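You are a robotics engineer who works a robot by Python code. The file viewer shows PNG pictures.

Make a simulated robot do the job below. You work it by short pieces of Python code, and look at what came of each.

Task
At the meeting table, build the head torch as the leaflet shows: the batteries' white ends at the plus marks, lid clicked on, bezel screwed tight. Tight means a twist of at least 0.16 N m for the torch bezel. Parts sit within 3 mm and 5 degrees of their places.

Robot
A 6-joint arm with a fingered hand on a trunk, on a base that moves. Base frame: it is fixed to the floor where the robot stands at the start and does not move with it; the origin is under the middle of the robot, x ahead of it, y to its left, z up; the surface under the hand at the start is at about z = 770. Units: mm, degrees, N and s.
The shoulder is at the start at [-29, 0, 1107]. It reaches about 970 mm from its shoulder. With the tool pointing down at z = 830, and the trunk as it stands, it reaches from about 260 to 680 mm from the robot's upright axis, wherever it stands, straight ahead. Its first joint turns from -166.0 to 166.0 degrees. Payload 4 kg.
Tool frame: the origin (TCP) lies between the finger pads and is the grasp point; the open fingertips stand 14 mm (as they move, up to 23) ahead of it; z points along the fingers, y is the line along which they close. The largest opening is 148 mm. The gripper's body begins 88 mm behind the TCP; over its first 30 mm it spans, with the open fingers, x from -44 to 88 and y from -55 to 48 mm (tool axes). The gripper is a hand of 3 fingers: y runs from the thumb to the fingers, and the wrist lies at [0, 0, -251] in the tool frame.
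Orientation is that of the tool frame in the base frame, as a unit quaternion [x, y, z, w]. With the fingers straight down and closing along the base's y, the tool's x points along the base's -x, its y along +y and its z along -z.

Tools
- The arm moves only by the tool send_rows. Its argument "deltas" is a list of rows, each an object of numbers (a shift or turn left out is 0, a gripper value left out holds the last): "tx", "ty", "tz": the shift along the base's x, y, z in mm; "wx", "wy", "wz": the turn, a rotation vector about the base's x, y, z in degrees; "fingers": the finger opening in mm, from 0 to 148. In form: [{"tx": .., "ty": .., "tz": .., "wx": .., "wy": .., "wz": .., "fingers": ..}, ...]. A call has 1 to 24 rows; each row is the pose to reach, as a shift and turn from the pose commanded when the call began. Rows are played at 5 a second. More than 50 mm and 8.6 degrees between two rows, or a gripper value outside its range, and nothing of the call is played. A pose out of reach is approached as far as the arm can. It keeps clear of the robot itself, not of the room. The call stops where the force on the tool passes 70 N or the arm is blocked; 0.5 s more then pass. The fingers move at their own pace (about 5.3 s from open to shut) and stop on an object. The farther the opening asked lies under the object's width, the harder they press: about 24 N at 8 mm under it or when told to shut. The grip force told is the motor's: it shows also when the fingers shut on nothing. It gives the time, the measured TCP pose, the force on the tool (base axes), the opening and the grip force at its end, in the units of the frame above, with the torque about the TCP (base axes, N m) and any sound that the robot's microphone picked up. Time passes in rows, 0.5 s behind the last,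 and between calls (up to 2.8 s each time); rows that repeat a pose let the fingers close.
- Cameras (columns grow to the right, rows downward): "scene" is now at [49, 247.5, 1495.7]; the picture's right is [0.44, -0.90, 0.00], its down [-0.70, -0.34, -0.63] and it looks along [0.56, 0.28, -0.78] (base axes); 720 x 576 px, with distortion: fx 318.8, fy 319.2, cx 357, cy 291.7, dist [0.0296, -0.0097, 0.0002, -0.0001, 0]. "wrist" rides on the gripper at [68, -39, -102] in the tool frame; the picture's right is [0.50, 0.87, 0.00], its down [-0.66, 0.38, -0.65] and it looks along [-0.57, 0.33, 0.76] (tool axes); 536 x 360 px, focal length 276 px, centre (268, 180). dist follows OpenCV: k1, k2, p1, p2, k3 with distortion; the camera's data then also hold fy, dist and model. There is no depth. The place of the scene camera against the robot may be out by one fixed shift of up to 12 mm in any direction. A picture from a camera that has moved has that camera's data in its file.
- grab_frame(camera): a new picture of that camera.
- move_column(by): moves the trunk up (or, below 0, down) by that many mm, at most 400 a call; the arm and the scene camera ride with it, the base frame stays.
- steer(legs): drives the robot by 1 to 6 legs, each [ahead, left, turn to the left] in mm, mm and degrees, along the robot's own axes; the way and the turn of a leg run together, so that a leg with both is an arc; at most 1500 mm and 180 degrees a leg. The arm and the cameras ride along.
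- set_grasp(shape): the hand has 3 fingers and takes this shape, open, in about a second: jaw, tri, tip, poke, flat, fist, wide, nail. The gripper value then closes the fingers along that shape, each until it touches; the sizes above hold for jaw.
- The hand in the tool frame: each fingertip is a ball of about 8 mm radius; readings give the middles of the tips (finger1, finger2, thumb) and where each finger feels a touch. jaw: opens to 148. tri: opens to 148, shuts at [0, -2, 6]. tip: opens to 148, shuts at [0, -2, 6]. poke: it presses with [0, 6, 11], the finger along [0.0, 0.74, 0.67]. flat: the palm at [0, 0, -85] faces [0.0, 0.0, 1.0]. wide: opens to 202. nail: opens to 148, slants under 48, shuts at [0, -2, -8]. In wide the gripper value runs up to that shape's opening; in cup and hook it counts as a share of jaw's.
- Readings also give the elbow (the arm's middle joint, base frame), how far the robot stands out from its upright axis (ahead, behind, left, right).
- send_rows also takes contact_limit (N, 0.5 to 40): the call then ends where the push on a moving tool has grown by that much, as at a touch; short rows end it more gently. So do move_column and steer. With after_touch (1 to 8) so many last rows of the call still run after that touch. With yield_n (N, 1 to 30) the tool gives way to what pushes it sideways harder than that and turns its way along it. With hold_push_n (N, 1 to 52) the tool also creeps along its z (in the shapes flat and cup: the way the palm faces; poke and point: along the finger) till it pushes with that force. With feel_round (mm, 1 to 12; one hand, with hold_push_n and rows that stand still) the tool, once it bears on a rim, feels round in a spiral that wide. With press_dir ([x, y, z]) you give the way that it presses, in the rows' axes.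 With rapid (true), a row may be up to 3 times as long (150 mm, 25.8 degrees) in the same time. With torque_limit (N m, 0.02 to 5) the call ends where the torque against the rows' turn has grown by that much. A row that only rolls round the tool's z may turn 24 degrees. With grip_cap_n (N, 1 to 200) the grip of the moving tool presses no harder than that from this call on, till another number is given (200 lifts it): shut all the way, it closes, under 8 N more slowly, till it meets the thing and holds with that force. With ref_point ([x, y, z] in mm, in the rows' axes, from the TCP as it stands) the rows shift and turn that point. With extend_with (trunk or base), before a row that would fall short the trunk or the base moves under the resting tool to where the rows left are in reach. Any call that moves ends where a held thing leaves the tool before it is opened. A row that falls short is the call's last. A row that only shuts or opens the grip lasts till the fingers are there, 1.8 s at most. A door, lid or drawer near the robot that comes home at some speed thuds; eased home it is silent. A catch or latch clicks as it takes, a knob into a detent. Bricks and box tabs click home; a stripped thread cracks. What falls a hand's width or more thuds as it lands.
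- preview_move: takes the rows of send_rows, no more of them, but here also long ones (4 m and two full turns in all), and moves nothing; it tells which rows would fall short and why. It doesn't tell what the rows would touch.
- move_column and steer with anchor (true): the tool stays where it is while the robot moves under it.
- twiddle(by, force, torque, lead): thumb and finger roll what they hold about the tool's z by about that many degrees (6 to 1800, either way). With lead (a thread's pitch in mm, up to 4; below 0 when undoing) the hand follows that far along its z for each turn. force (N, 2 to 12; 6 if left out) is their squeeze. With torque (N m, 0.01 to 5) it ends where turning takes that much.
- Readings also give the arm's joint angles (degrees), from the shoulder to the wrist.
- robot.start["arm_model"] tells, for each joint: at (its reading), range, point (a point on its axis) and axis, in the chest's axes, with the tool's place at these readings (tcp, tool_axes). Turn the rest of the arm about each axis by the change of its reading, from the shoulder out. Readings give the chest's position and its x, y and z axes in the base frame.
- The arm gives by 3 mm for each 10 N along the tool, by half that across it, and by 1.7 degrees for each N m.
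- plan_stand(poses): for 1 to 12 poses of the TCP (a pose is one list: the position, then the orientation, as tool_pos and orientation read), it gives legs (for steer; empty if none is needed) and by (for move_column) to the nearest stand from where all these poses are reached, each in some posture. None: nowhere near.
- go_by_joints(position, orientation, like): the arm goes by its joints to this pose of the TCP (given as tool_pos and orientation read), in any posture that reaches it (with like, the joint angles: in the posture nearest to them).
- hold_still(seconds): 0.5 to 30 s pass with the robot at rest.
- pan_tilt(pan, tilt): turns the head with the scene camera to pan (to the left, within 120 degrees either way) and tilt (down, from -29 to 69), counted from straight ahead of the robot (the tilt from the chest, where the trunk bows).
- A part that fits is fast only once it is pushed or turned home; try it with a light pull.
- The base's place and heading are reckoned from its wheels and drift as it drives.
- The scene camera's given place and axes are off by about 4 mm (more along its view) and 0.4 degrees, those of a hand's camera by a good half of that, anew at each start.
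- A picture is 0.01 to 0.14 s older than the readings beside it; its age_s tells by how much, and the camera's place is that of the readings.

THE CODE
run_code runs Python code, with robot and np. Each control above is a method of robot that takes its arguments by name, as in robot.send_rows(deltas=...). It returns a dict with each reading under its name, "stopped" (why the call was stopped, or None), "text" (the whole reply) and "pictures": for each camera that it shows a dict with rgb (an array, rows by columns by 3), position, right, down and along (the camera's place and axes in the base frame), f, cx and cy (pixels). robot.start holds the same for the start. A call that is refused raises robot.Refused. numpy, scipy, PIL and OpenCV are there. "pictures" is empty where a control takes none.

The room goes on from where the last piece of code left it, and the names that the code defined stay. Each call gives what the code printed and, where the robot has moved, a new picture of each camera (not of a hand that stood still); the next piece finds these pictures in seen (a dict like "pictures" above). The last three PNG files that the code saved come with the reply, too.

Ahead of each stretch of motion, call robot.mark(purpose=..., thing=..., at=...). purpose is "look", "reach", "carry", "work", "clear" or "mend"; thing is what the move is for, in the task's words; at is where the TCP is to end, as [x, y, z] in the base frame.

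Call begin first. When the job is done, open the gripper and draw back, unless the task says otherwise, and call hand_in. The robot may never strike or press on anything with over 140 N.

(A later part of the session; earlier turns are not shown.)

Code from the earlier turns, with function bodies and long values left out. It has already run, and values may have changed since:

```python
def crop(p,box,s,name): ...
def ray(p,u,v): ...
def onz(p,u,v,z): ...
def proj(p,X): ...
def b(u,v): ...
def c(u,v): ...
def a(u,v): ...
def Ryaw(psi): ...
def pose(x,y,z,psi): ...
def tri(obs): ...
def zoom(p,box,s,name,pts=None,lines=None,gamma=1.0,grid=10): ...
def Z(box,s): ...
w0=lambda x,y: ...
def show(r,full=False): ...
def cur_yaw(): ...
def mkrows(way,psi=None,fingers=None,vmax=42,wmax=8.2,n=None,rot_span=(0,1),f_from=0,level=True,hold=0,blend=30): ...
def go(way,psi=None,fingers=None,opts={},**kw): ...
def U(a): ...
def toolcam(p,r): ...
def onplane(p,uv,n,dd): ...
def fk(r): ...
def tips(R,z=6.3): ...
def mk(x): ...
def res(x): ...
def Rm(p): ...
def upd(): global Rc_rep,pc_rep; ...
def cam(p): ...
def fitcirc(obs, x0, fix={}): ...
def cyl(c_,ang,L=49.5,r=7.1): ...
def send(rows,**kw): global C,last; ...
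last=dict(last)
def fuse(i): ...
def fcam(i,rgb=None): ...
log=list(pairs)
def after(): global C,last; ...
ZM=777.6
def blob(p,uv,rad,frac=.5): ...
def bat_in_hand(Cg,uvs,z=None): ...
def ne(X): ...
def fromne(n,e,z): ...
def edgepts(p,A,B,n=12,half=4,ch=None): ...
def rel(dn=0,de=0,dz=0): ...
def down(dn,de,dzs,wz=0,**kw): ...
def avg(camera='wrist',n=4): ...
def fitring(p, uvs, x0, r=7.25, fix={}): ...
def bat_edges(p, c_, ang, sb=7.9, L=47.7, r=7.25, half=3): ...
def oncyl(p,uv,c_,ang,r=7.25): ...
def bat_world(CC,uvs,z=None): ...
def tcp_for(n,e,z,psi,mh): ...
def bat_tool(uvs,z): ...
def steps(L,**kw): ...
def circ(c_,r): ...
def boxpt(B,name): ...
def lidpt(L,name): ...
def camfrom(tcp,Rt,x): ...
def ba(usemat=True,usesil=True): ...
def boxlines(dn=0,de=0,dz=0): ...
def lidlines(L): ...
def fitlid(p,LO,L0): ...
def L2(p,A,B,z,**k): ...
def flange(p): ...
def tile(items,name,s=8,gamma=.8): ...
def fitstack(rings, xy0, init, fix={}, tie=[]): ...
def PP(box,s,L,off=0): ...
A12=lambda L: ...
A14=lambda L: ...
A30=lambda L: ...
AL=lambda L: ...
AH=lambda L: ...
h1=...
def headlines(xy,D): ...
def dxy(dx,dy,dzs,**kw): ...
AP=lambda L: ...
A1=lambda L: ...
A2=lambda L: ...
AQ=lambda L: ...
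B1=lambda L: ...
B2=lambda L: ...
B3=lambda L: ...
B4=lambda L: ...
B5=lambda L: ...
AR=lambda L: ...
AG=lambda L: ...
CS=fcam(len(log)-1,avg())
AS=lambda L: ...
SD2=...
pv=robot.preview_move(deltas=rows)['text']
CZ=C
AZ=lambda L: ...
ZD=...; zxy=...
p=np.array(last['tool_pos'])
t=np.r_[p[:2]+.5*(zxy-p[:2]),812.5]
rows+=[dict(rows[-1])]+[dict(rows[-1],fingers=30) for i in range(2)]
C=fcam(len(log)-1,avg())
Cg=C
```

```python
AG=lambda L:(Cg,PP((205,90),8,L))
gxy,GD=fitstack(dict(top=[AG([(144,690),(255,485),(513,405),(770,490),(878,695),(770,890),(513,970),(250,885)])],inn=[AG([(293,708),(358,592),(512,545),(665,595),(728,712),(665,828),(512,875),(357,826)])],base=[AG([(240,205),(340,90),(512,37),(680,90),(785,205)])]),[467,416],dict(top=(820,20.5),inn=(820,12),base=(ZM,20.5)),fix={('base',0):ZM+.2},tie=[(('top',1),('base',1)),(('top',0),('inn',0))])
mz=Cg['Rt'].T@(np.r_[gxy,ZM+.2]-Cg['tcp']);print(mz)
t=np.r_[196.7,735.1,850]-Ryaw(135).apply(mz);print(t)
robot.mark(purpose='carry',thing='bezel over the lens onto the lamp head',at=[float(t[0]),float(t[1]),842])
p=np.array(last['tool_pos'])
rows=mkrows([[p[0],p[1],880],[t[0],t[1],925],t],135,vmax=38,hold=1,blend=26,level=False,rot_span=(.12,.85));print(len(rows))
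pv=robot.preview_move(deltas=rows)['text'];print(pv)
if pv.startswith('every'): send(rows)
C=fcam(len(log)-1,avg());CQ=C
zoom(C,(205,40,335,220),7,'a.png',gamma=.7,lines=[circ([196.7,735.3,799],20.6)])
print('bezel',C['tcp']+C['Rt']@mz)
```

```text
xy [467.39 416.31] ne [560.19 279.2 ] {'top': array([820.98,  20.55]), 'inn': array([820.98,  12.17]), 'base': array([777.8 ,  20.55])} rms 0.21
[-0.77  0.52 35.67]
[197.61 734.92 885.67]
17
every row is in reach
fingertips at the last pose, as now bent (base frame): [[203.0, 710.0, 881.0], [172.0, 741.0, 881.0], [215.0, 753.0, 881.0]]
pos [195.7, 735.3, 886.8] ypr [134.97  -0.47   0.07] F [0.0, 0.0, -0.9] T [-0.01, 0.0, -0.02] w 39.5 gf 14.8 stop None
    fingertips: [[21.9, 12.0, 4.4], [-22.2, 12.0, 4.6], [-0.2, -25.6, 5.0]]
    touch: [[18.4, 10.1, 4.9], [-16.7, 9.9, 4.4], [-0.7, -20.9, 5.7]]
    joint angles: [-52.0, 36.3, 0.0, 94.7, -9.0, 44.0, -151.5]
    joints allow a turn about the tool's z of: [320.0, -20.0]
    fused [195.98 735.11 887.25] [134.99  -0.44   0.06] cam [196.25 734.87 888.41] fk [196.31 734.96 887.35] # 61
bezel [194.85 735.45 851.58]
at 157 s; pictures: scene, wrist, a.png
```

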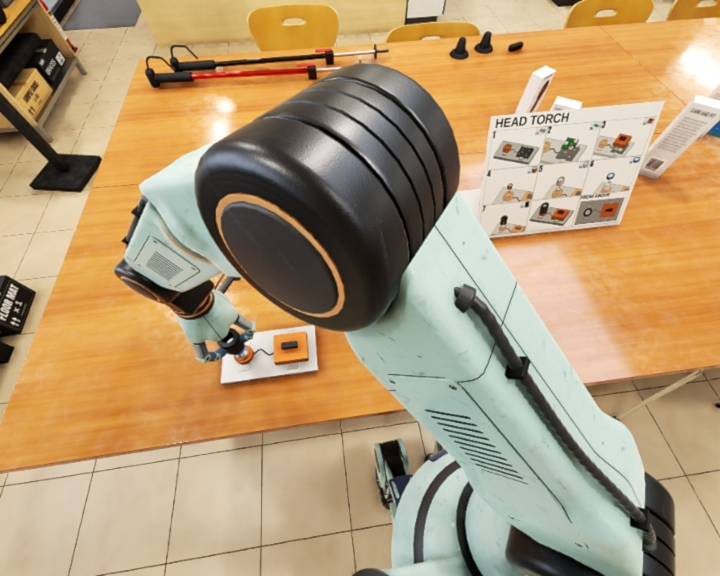

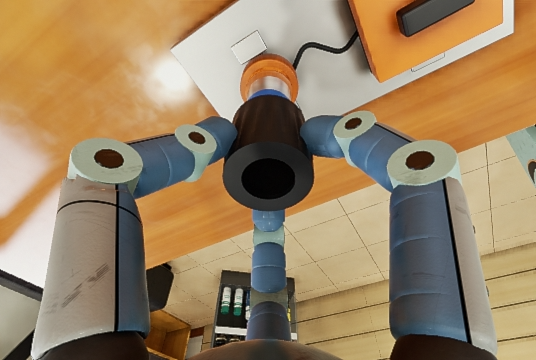

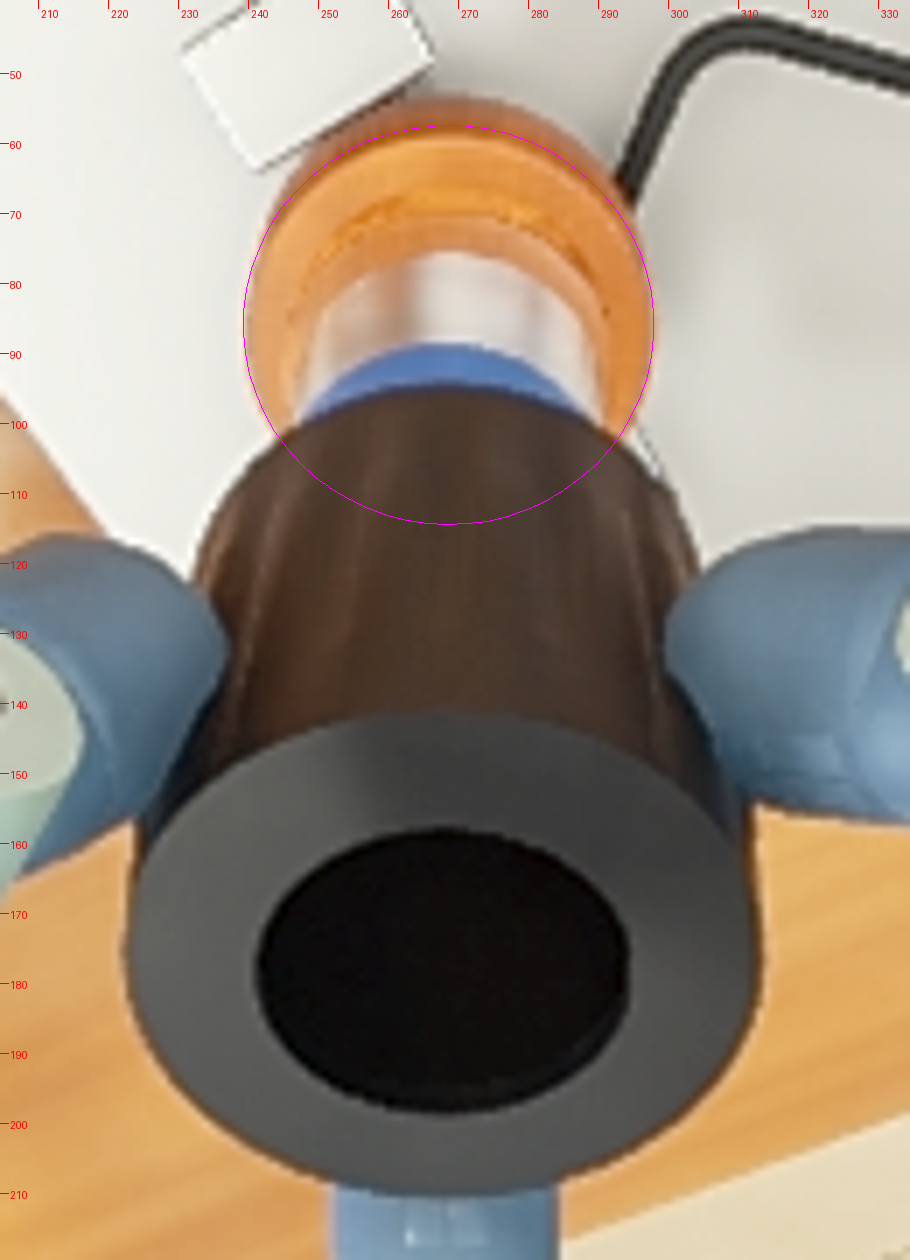

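```python
AQ=lambda L:(CQ,PP((205,40),7,L))
hq,HQ=fitstack(dict(sh=[AQ([(246,330),(305,192),(448,132),(590,190),(654,330),(630,430),(268,420)])],base=[AQ([(315,325),(370,270),(450,251),(530,270),(587,327)])],bot=[AQ([(305,415),(370,360),(448,342),(530,360),(595,420)])]),h1,dict(sh=(799,20.5),base=(811.5,15),bot=(832,15)),fix={('sh',0):799,('base',1):14.85,('bot',1):14.85})
zb=(C['tcp']+C['Rt']@mz)[2]
gq,GQ=fitstack(dict(top=[AQ([(123,955),(220,782),(443,712),(665,785),(764,960),(668,1130),(443,1199),(218,1128)])],inn=[AQ([(253,968),(310,868),(443,826),(577,870),(632,972),(577,1074),(443,1114),(308,1072)])],base=[AQ([(205,535),(297,428),(445,384),(595,428),(685,535)])]),h1,dict(top=(zb+43,20.5),inn=(zb+43,12),base=(zb,20.5)),fix={('base',0):zb},tie=[(('top',1),('base',1)),(('top',0),('inn',0))])
mz=C['Rt'].T@(np.r_[gq,zb]-C['tcp']);d=hq-gq;print(d,mz)
assert np.linalg.norm(d)<2.5
d*=.6
dxy(d[0],d[1],[3,6.5,9.5,12,14.5,18,22,26,30,34,37,39],contact_limit=2.5)
C=fcam(len(log)-1,avg());CQ=C
zoom(C,(205,40,335,220),7,'a.png',gamma=.7,lines=[circ([*hq,799],HQ['sh'][1])])
print('bezel',C['tcp']+C['Rt']@mz)
```

```text
xy [195.98 735.3 ] ne [381.91 658.2 ] {'sh': array([799.  ,  20.57]), 'base': array([812.79,  14.85]), 'bot': array([833.04,  14.85])} rms 0.13
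xy [195.18 735.6 ] ne [381.22 658.69] {'top': array([895.15,  20.31]), 'inn': array([895.14,  12.12]), 'base': array([851.58,  20.31])} rms 0.18
[ 0.79 -0.3 ] [-0.64  0.18 35.67]
pos [196.5, 735.3, 846.8] ypr [134.82  -0.47   0.07] F [0.5, 0.2, 0.5] T [0.03, 0.02, -0.02] w 39.5 gf 14.7 stop None
    fingertips: [[21.9, 12.0, 4.4], [-22.2, 12.0, 4.6], [-0.2, -25.6, 5.0]]
    touch: [[17.3, 9.4, 5.1], [-17.5, 9.7, 4.6], [0.3, -21.5, 4.6]]
    joint angles: [-51.4, 40.4, 0.0, 94.9, -9.7, 39.6, -151.0]
    joints allow a turn about the tool's z of: [320.0, -20.0]
    fused [196.98 735.32 846.59] [134.85  -0.46   0.06] cam [197.35 735.81 846.17] fk [197.37 734.9  847.17] # 62
bezel [196.18 735.82 810.93]
at 159 s; pictures: scene, wrist, a.png
```

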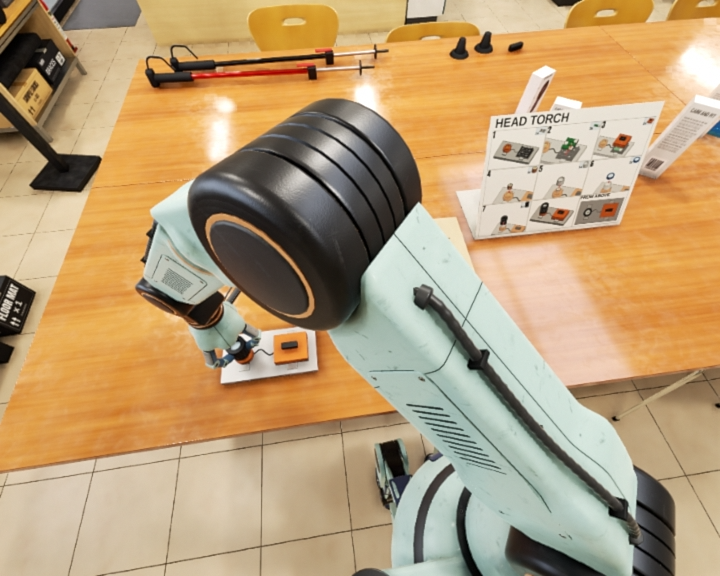

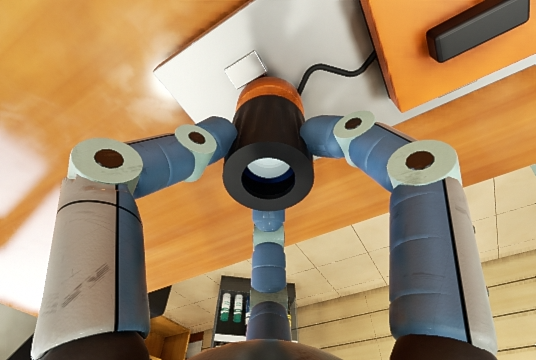

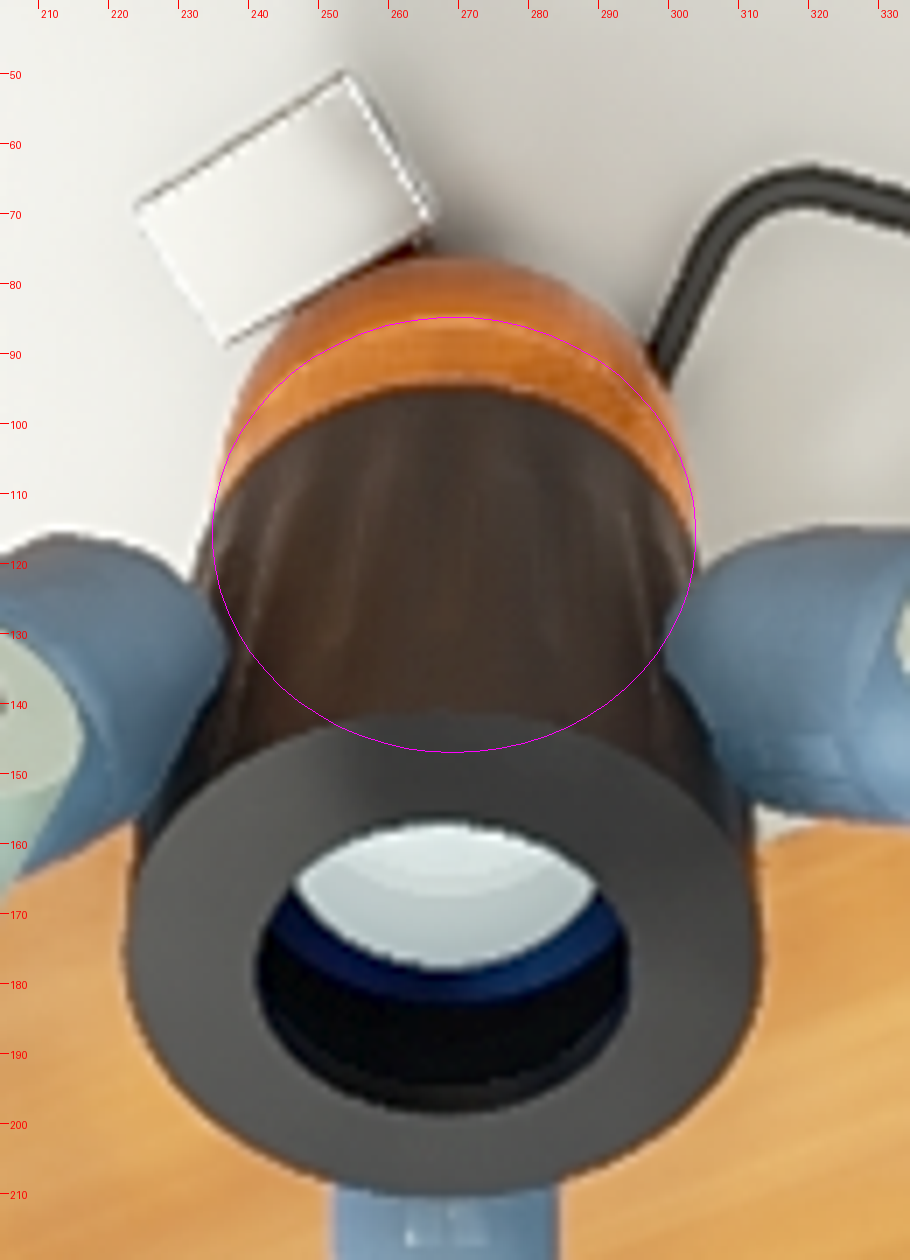

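```python
dxy(-.05,-.25,[1,2.3,3.6,4.9,6.2,7.5,8.8,10,11,12,13],contact_limit=3.5)
C=fcam(len(log)-1,avg());CQ=C
zoom(C,(205,40,335,220),7,'a.png',gamma=.7,lines=[circ([*hq,799],HQ['sh'][1])])
print('bezel',C['tcp']+C['Rt']@mz)
```

```text
pos [197.1, 734.4, 840.4] ypr [134.82  -0.47   0.07] F [-0.6, 0.2, -1.0] T [0.01, 0.0, -0.03] w 39.4 gf 17.8 stop stopped in row 7: the force on the tool changed by as much as was asked; the commanded pose now lies on the row's line, as far along as the tool got
    fingertips: [[21.9, 12.0, 4.4], [-22.2, 12.0, 4.6], [-0.2, -25.6, 5.0]]
    touch: [[17.6, 9.5, 4.9], [-17.7, 9.8, 5.7], [0.1, -21.3, 5.5]]
    joint angles: [-51.3, 41.1, 0.0, 94.9, -9.8, 39.0, -151.0]
    joints allow a turn about the tool's z of: [320.0, -20.0]
    stopped in row 7: the force on the tool changed by as much as was asked; the commanded pose now lies on the row's line, as far along as the tool got
    fused [196.91 734.52 840.26] [134.86  -0.5    0.09] cam [196.97 734.69 840.6 ] fk [197.12 734.31 840.47] # 63
bezel [196.08 735.03 804.59]
at 161 s; pictures: scene, wrist, a.png
```

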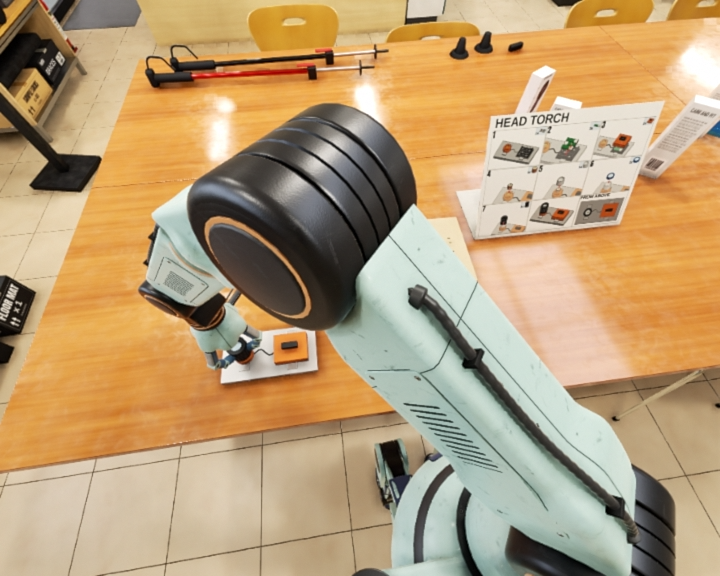

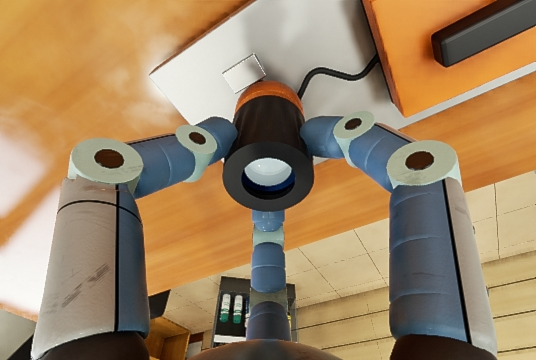

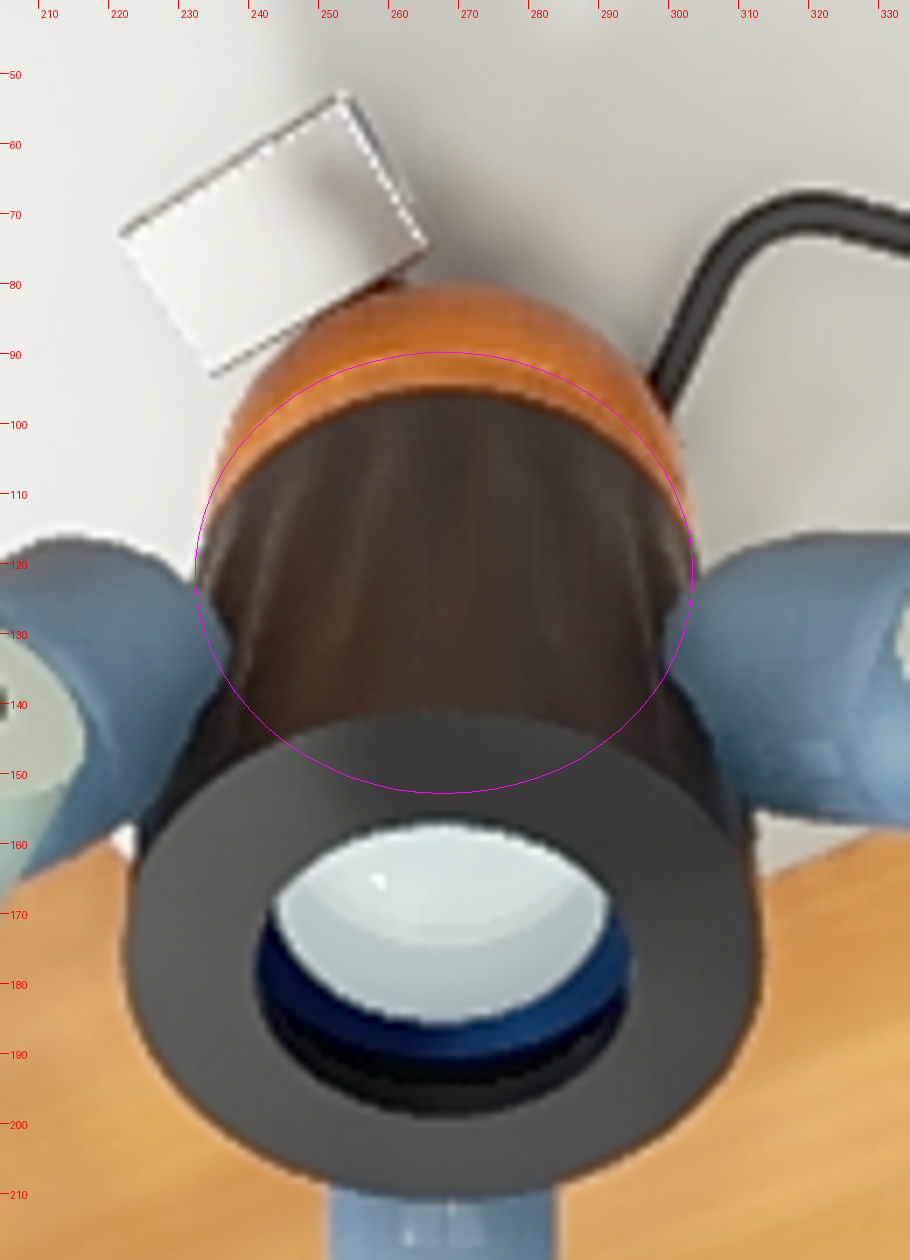

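```python
robot.mark(purpose='work',thing='screw the bezel tight',at=[196.8,734.8,835])
def turn(n,step,**kw):
    send([dict(wz=-step*(i+1)) for i in range(n)],**kw)
    print('yaw',cur_yaw(),'bezel',C['tcp']+C['Rt']@mz)
turn(12,13,hold_push_n=3,torque_limit=.13)
zoom(C,(205,40,335,220),7,'a.png',gamma=.7)
```

```text
pos [196.9, 734.9, 837.8] ypr [-21.2   -0.34   0.06] F [-0.4, 2.3, 2.9] T [0.01, -0.03, 0.04] w 39.0 gf 17.6 stop None
    fingertips: [[21.9, 12.0, 4.4], [-22.6, 12.9, 5.3], [0.3, -25.4, 4.7]]
    touch: [[18.1, 10.7, 5.1], [-18.7, 9.4, 4.7], [0.6, -20.1, 4.9]]
    joint angles: [-51.8, 41.4, 0.0, 94.8, -11.4, 38.9, 6.9]
    joints allow a turn about the tool's z of: [160.0, -180.0]
    fused [196.32 735.08 837.98] [-21.23  -0.41   0.04] cam [195.55 734.26 837.9 ] fk [196.75 735.43 838.58] # 64
yaw -21.20430307077749 bezel [197.24 734.94 802.31]
at 164 s; pictures: scene, wrist, a.png
```

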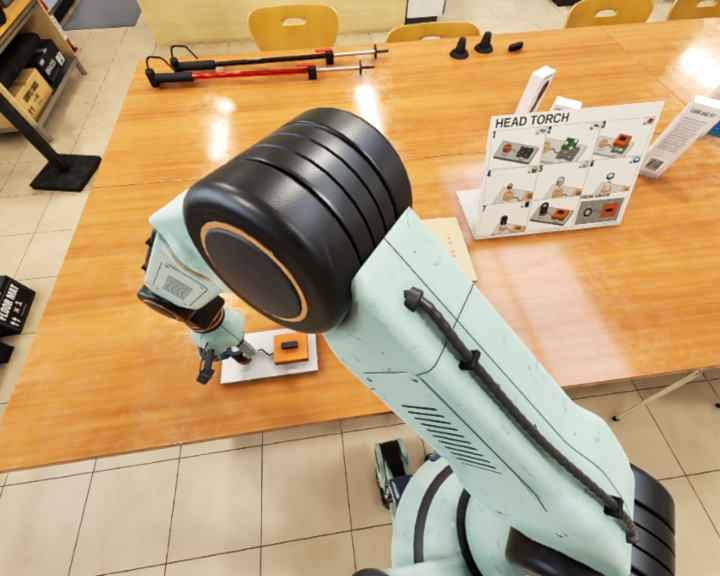

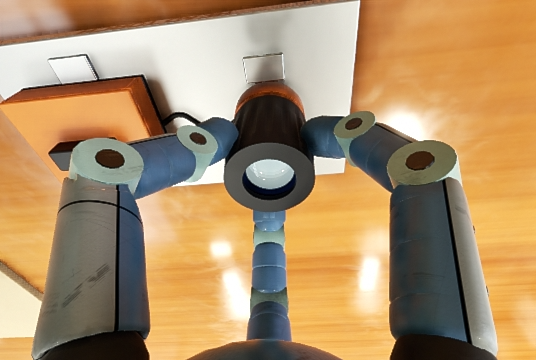

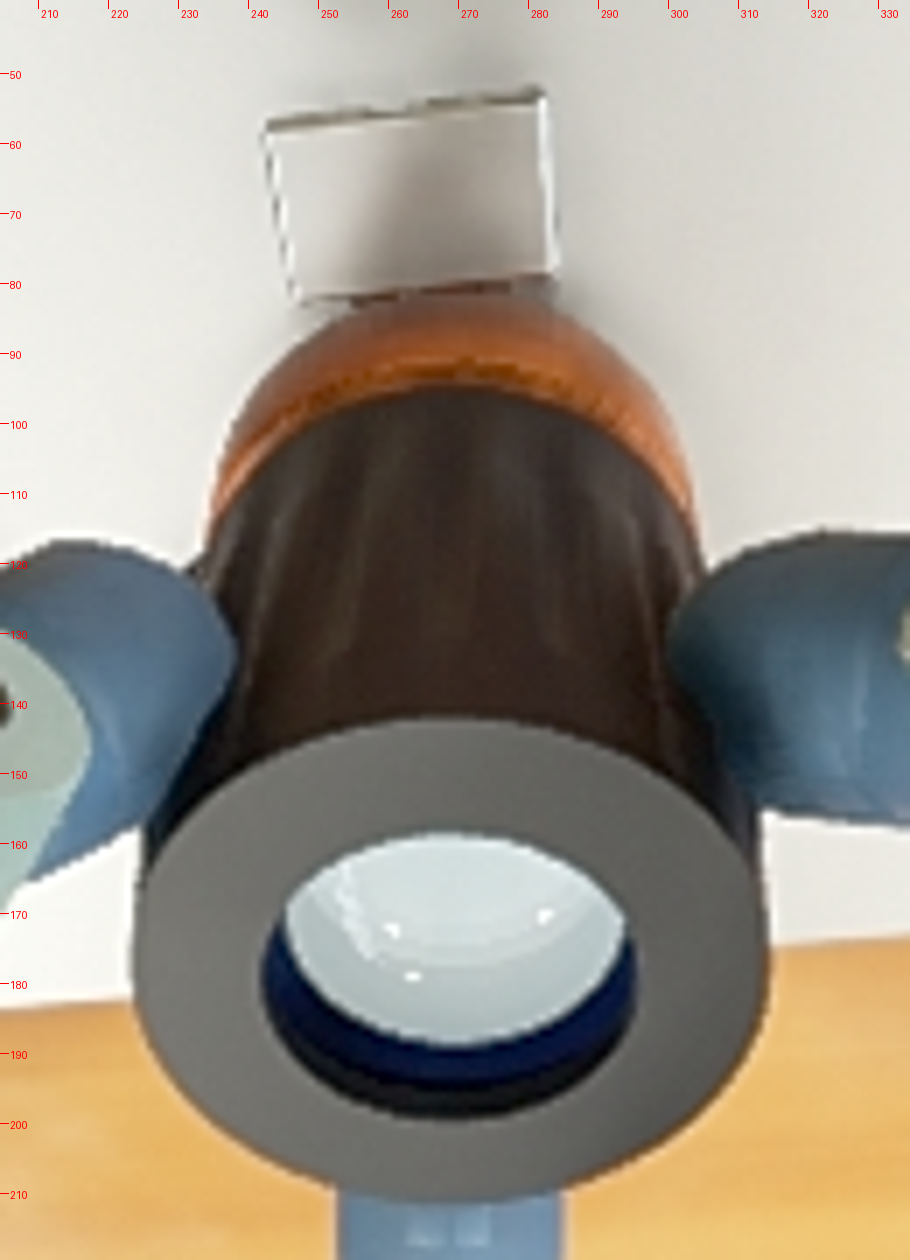

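```python
turn(18,8.6,hold_push_n=3,torque_limit=.12)
zoom(C,(205,40,335,220),7,'a.png',gamma=.7)
```

```text
pos [197.2, 734.2, 837.5] ypr [-176.22   -0.34   -0.13] F [-0.1, 0.4, 2.8] T [-0.01, 0.01, 0.05] w 39.0 gf 18.2 stop None
    fingertips: [[21.9, 12.0, 4.4], [-22.6, 12.9, 5.3], [0.3, -25.4, 4.7]]
    touch: [[17.1, 10.7, 4.7], [-17.1, 9.5, 5.6], [-0.4, -20.2, 5.5]]
    joint angles: [-51.4, 41.5, 0.0, 94.7, -10.2, 38.9, 160.6]
    joints allow a turn about the tool's z of: [10.0, -330.0]
    fused [196.68 735.01 837.19] [-176.2    -0.31   -0.1 ] cam [196.02 735.96 836.78] fk [197.1  734.78 837.7 ] # 65
yaw -176.21569554575436 bezel [195.86 734.83 801.52]
at 168 s; pictures: scene, wrist, a.png
```

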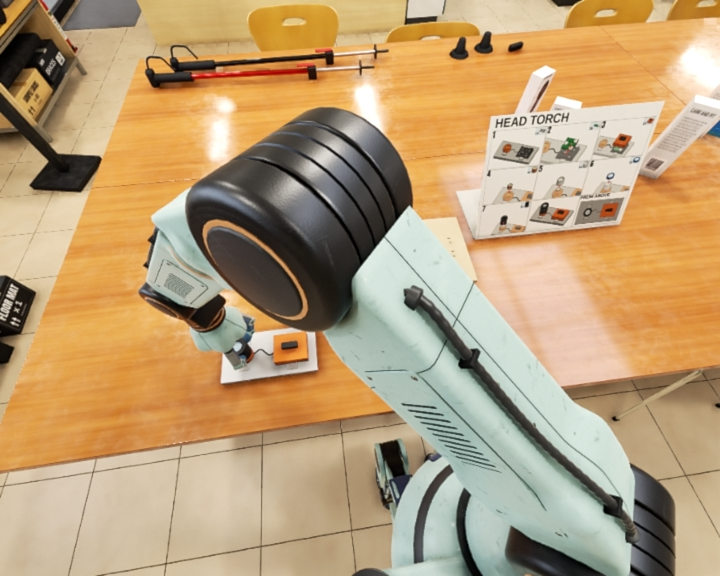

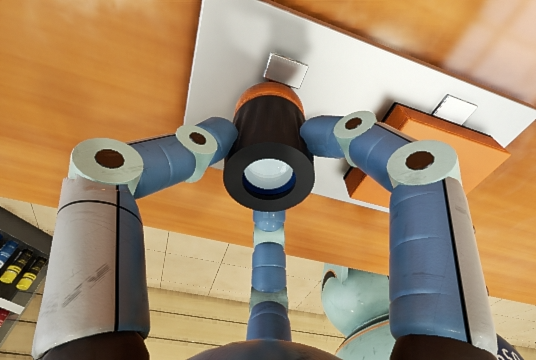

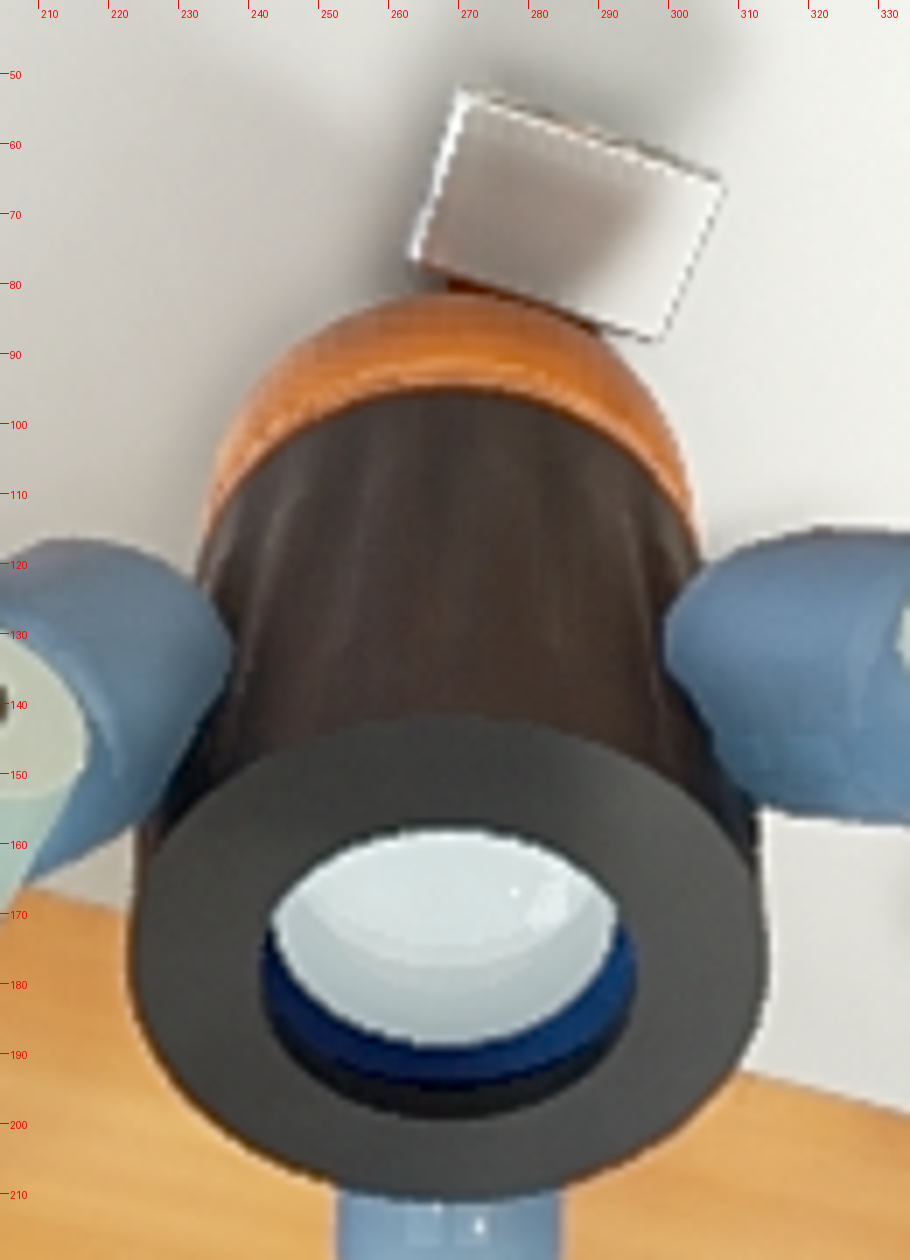

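```python
def rewind(deg):
    n=int(np.ceil(deg/23));rows=[dict(tz=1,fingers=56),dict(tz=1)]+[dict(tz=1,wz=deg*(i+1)/n) for i in range(n)]
    rows+=[dict(tz=1,wz=deg),dict(tz=1,wz=deg),dict(tz=1,wz=deg,fingers=28),dict(tz=1,wz=deg)]
    send(rows,grip_cap_n=20)
rewind(312)
zoom(C,(205,40,335,220),7,'a.png',gamma=.7)
```

```text
pos [197.0, 735.4, 837.8] ypr [136.06  -0.36   0.02] F [0.4, -0.4, 0.2] T [0.0, -0.03, -0.05] w 36.1 gf 13.9 stop None
    mean force: [0.06, -0.02, 0.05]
    fingertips: [[22.3, 13.2, 6.1], [-23.0, 13.4, 6.3], [-0.1, -25.1, 6.6]]
    touch: [[18.4, 9.3, 5.4], [-17.7, 11.9, 6.6], [-0.7, -21.6, 5.5]]
    joint angles: [-51.3, 41.5, 0.0, 94.7, -10.1, 38.8, -151.7]
    joints allow a turn about the tool's z of: [320.0, -20.0]
    fused [197.23 735.32 837.63] [135.98  -0.38   0.04] cam [196.78 735.5  838.62] fk [197.93 735.02 837.49] # 66
at 173 s; pictures: scene, wrist, a.png
```

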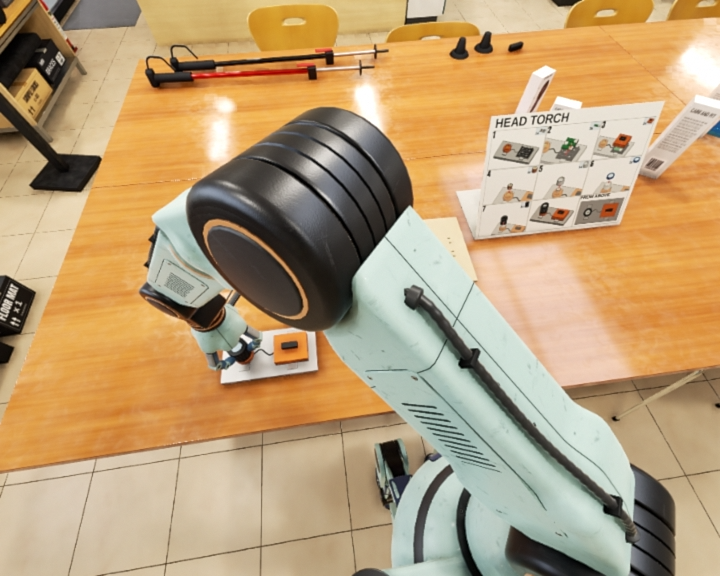

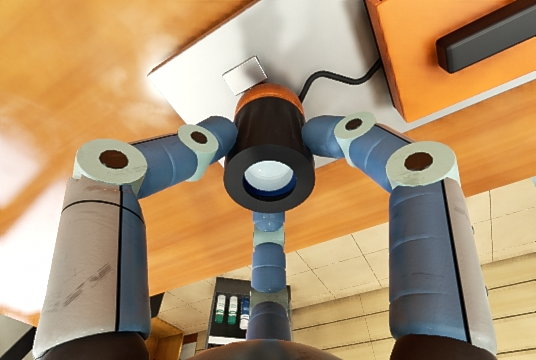

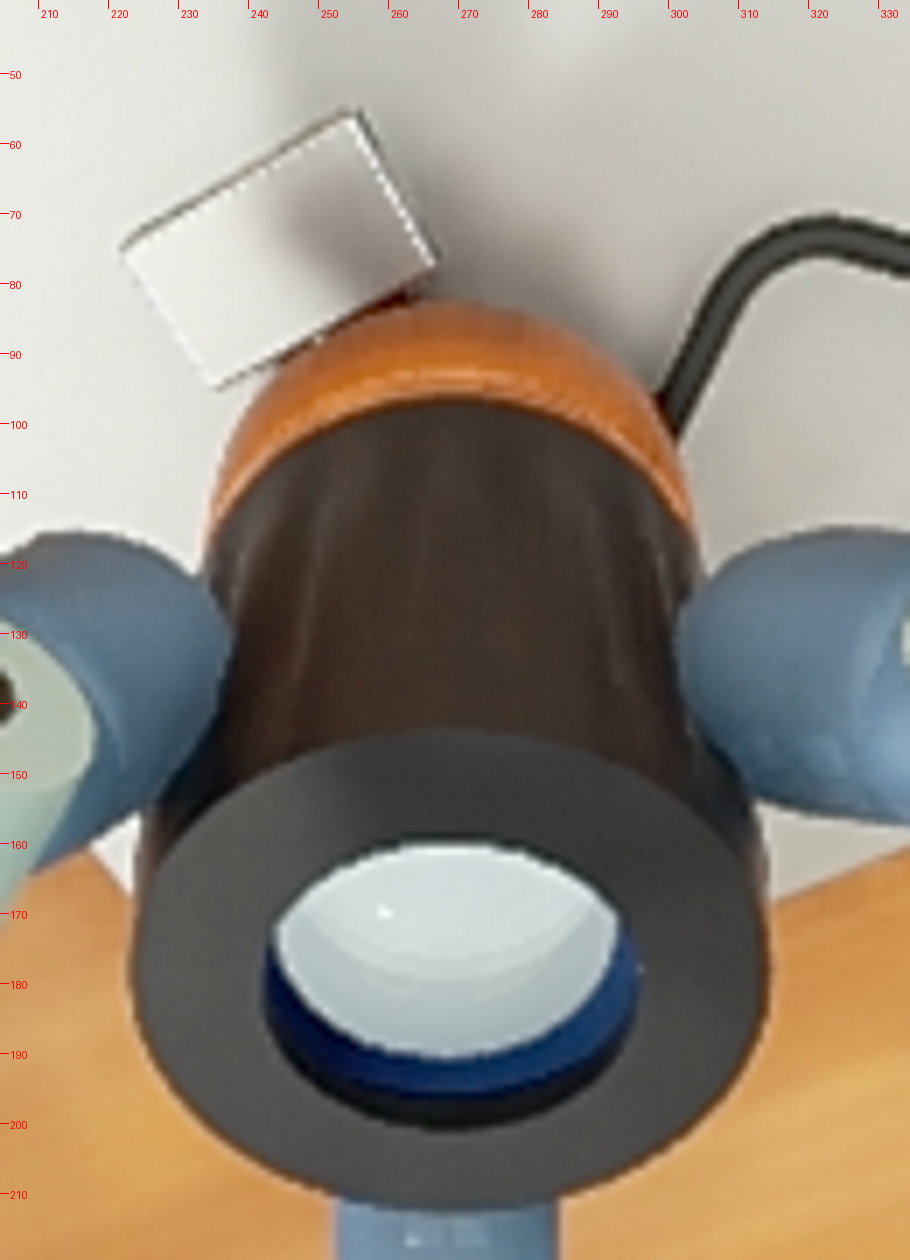

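```python
turn(20,8.6,hold_push_n=3,torque_limit=.13)
zoom(C,(205,40,335,220),7,'a.png',gamma=.7)
```

```text
pos [195.9, 734.5, 835.1] ypr [-35.75  -0.07  -0.22] F [-2.3, -0.1, 2.5] T [0.0, 0.04, -0.01] w 36.5 gf 19.8 stop None
    fingertips: [[22.1, 12.4, 5.3], [-22.3, 12.5, 4.9], [0.2, -24.6, 4.8]]
    touch: [[19.4, 8.8, 6.5], [-17.2, 11.7, 5.1], [-0.7, -20.0, 5.6]]
    joint angles: [-51.5, 41.8, 0.0, 94.5, -10.6, 39.1, 20.6]
    joints allow a turn about the tool's z of: [150.0, -190.0]
    fused [196.35 734.59 835.56] [-35.75  -0.11  -0.2 ] cam [196.47 734.82 836.13] fk [196.9  734.34 835.95] # 67
yaw -35.746708315005826 bezel [196.96 734.21 799.89]
at 178 s; pictures: scene, wrist, a.png
```

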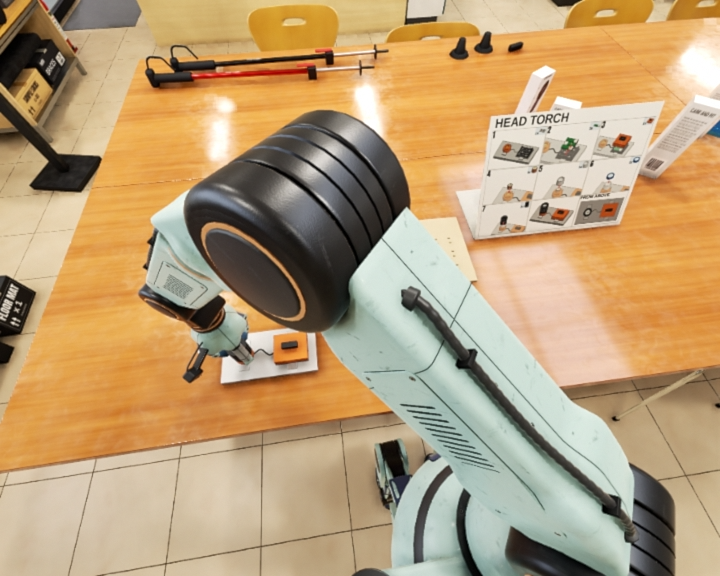

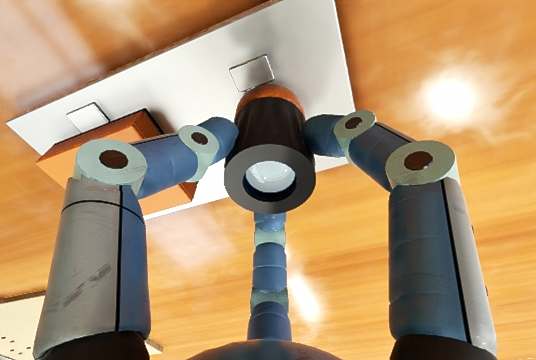

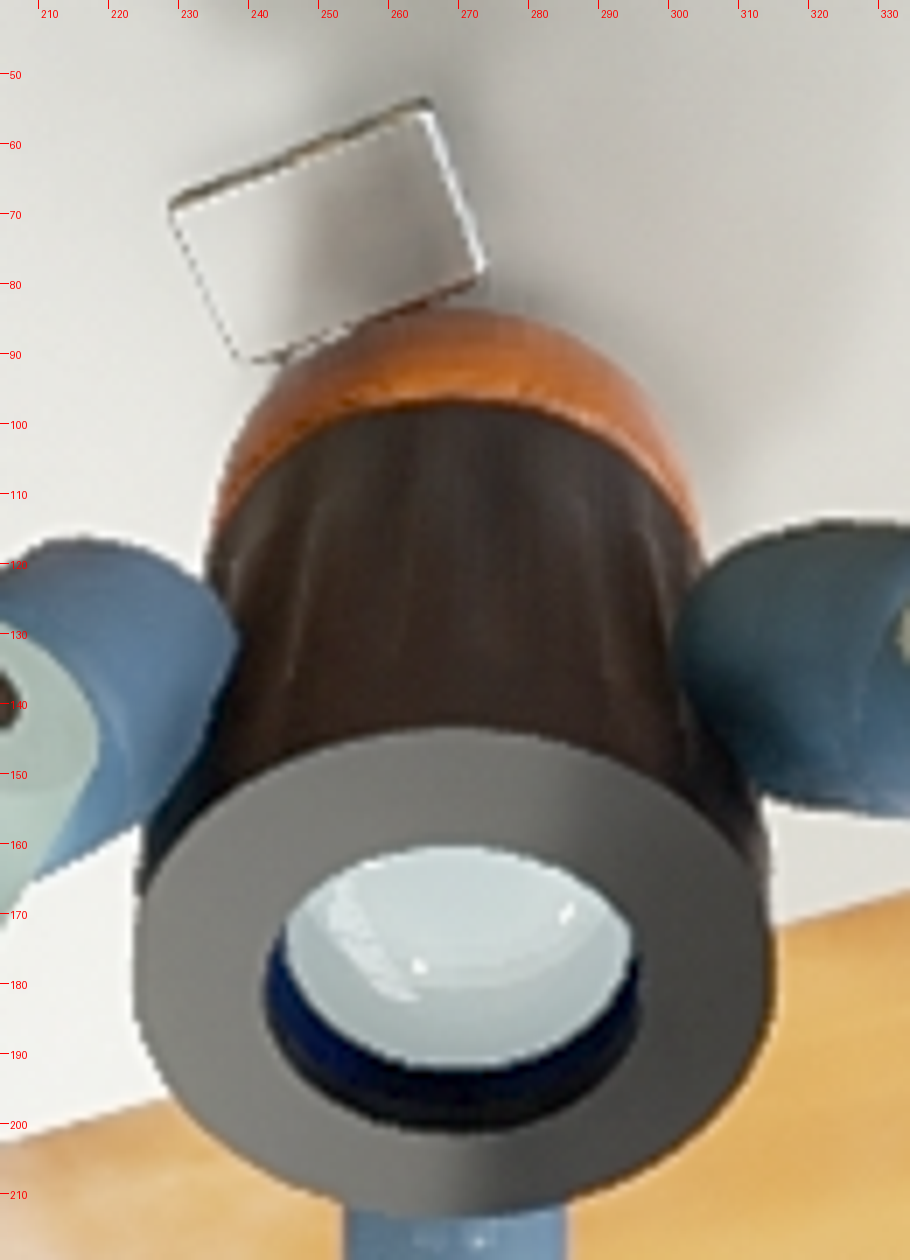

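```python
turn(19,7.5,hold_push_n=3,torque_limit=.13)
zoom(C,(205,40,335,220),7,'a.png',gamma=.7)
```

```text
pos [196.0, 735.7, 834.1] ypr [-178.28   -0.34   -0.12] F [0.3, 0.9, 3.3] T [-0.02, -0.06, 0.02] w 36.8 gf 19.8 stop None
    fingertips: [[22.1, 12.4, 5.3], [-23.5, 13.5, 5.0], [0.2, -24.6, 4.8]]
    touch: [[18.3, 8.5, 6.5], [-17.6, 10.9, 4.4], [-1.4, -20.2, 5.5]]
    joint angles: [-51.4, 41.8, 0.0, 94.5, -10.2, 38.8, 162.7]
    joints allow a turn about the tool's z of: [10.0, -330.0]
    fused [196.65 735.62 834.97] [-178.3    -0.3    -0.11] cam [197.07 735.34 835.29] fk [197.14 735.57 835.71] # 68
yaw -178.28089822240113 bezel [195.83 735.49 799.3 ]
at 182 s; pictures: scene, wrist, a.png
```

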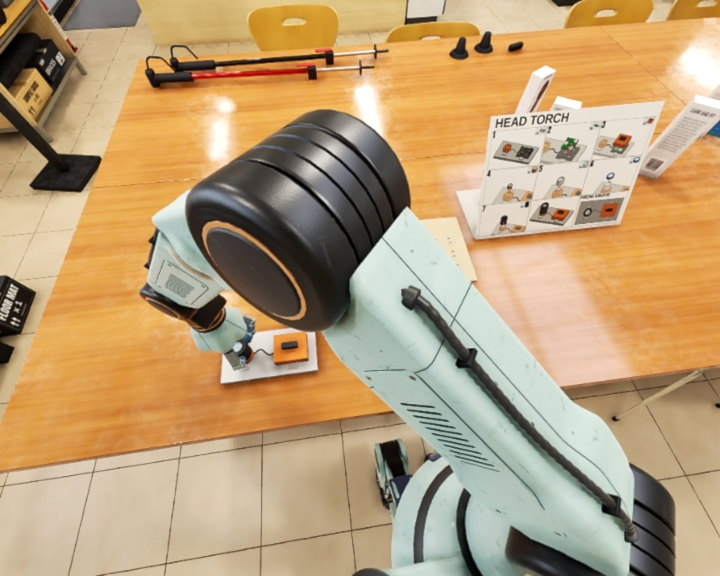

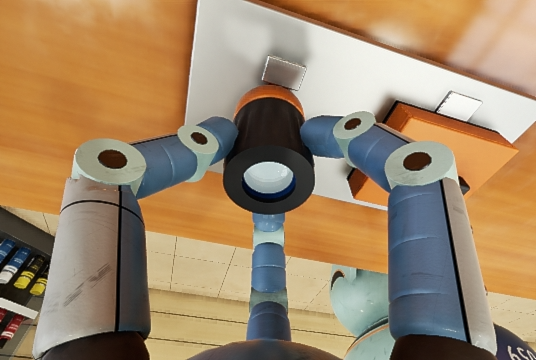

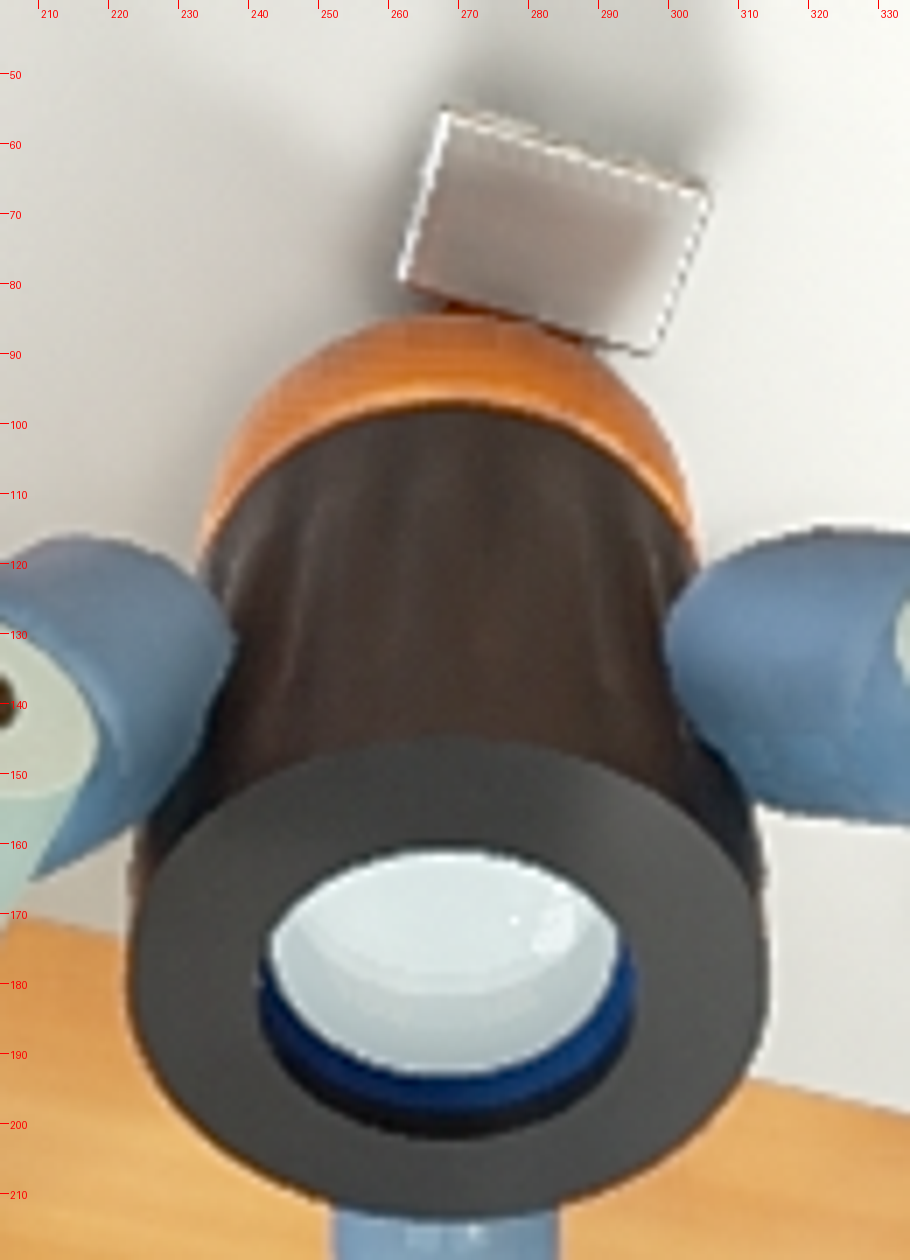

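```python
rewind(314)
turn(22,7.2,hold_push_n=3,torque_limit=.13)
zoom(C,(205,40,335,220),7,'a.png',gamma=.7)
```

```text
pos [198.3, 733.8, 834.4] ypr [135.7   -0.3   -0.13] F [-1.1, 0.4, 0.4] T [0.05, -0.04, 0.02] w 39.2 gf 17.0 stop None
    mean force: [-0.19, 0.03, 0.04]
    fingertips: [[22.2, 12.0, 3.9], [-20.9, 13.5, 4.5], [0.2, -24.6, 4.8]]
    touch: [[17.2, 10.2, 4.7], [-18.1, 9.9, 4.8], [1.4, -20.4, 4.8]]
    joint angles: [-51.4, 41.8, 0.0, 94.9, -10.4, 38.4, -151.2]
    joints allow a turn about the tool's z of: [320.0, -20.0]
    fused [196.76 734.67 833.69] [135.7   -0.31  -0.05] cam [196.23 736.   833.58] fk [196.61 734.27 833.84] # 69
pos [196.5, 735.6, 832.4] ypr [-22.6   -0.11   0.02] F [-3.4, 0.1, 2.5] T [-0.01, 0.03, 0.0] w 39.5 gf 20.1 stop None
    fingertips: [[22.2, 12.0, 3.9], [-20.9, 13.5, 4.5], [0.2, -24.6, 4.8]]
    touch: [[17.0, 9.7, 5.1], [-17.9, 9.7, 5.3], [0.4, -20.2, 4.7]]
    joint angles: [-51.6, 42.1, 0.0, 94.5, -10.9, 38.7, 7.8]
    joints allow a turn about the tool's z of: [160.0, -180.0]
    fused [196.24 735.32 832.54] [-22.62  -0.11   0.02] cam [196.56 735.16 832.23] fk [196.3  735.1  833.22] # 70
yaw -22.597422419022465 bezel [196.98 735.23 796.87]
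at 192 s; pictures: scene, wrist, a.png
```

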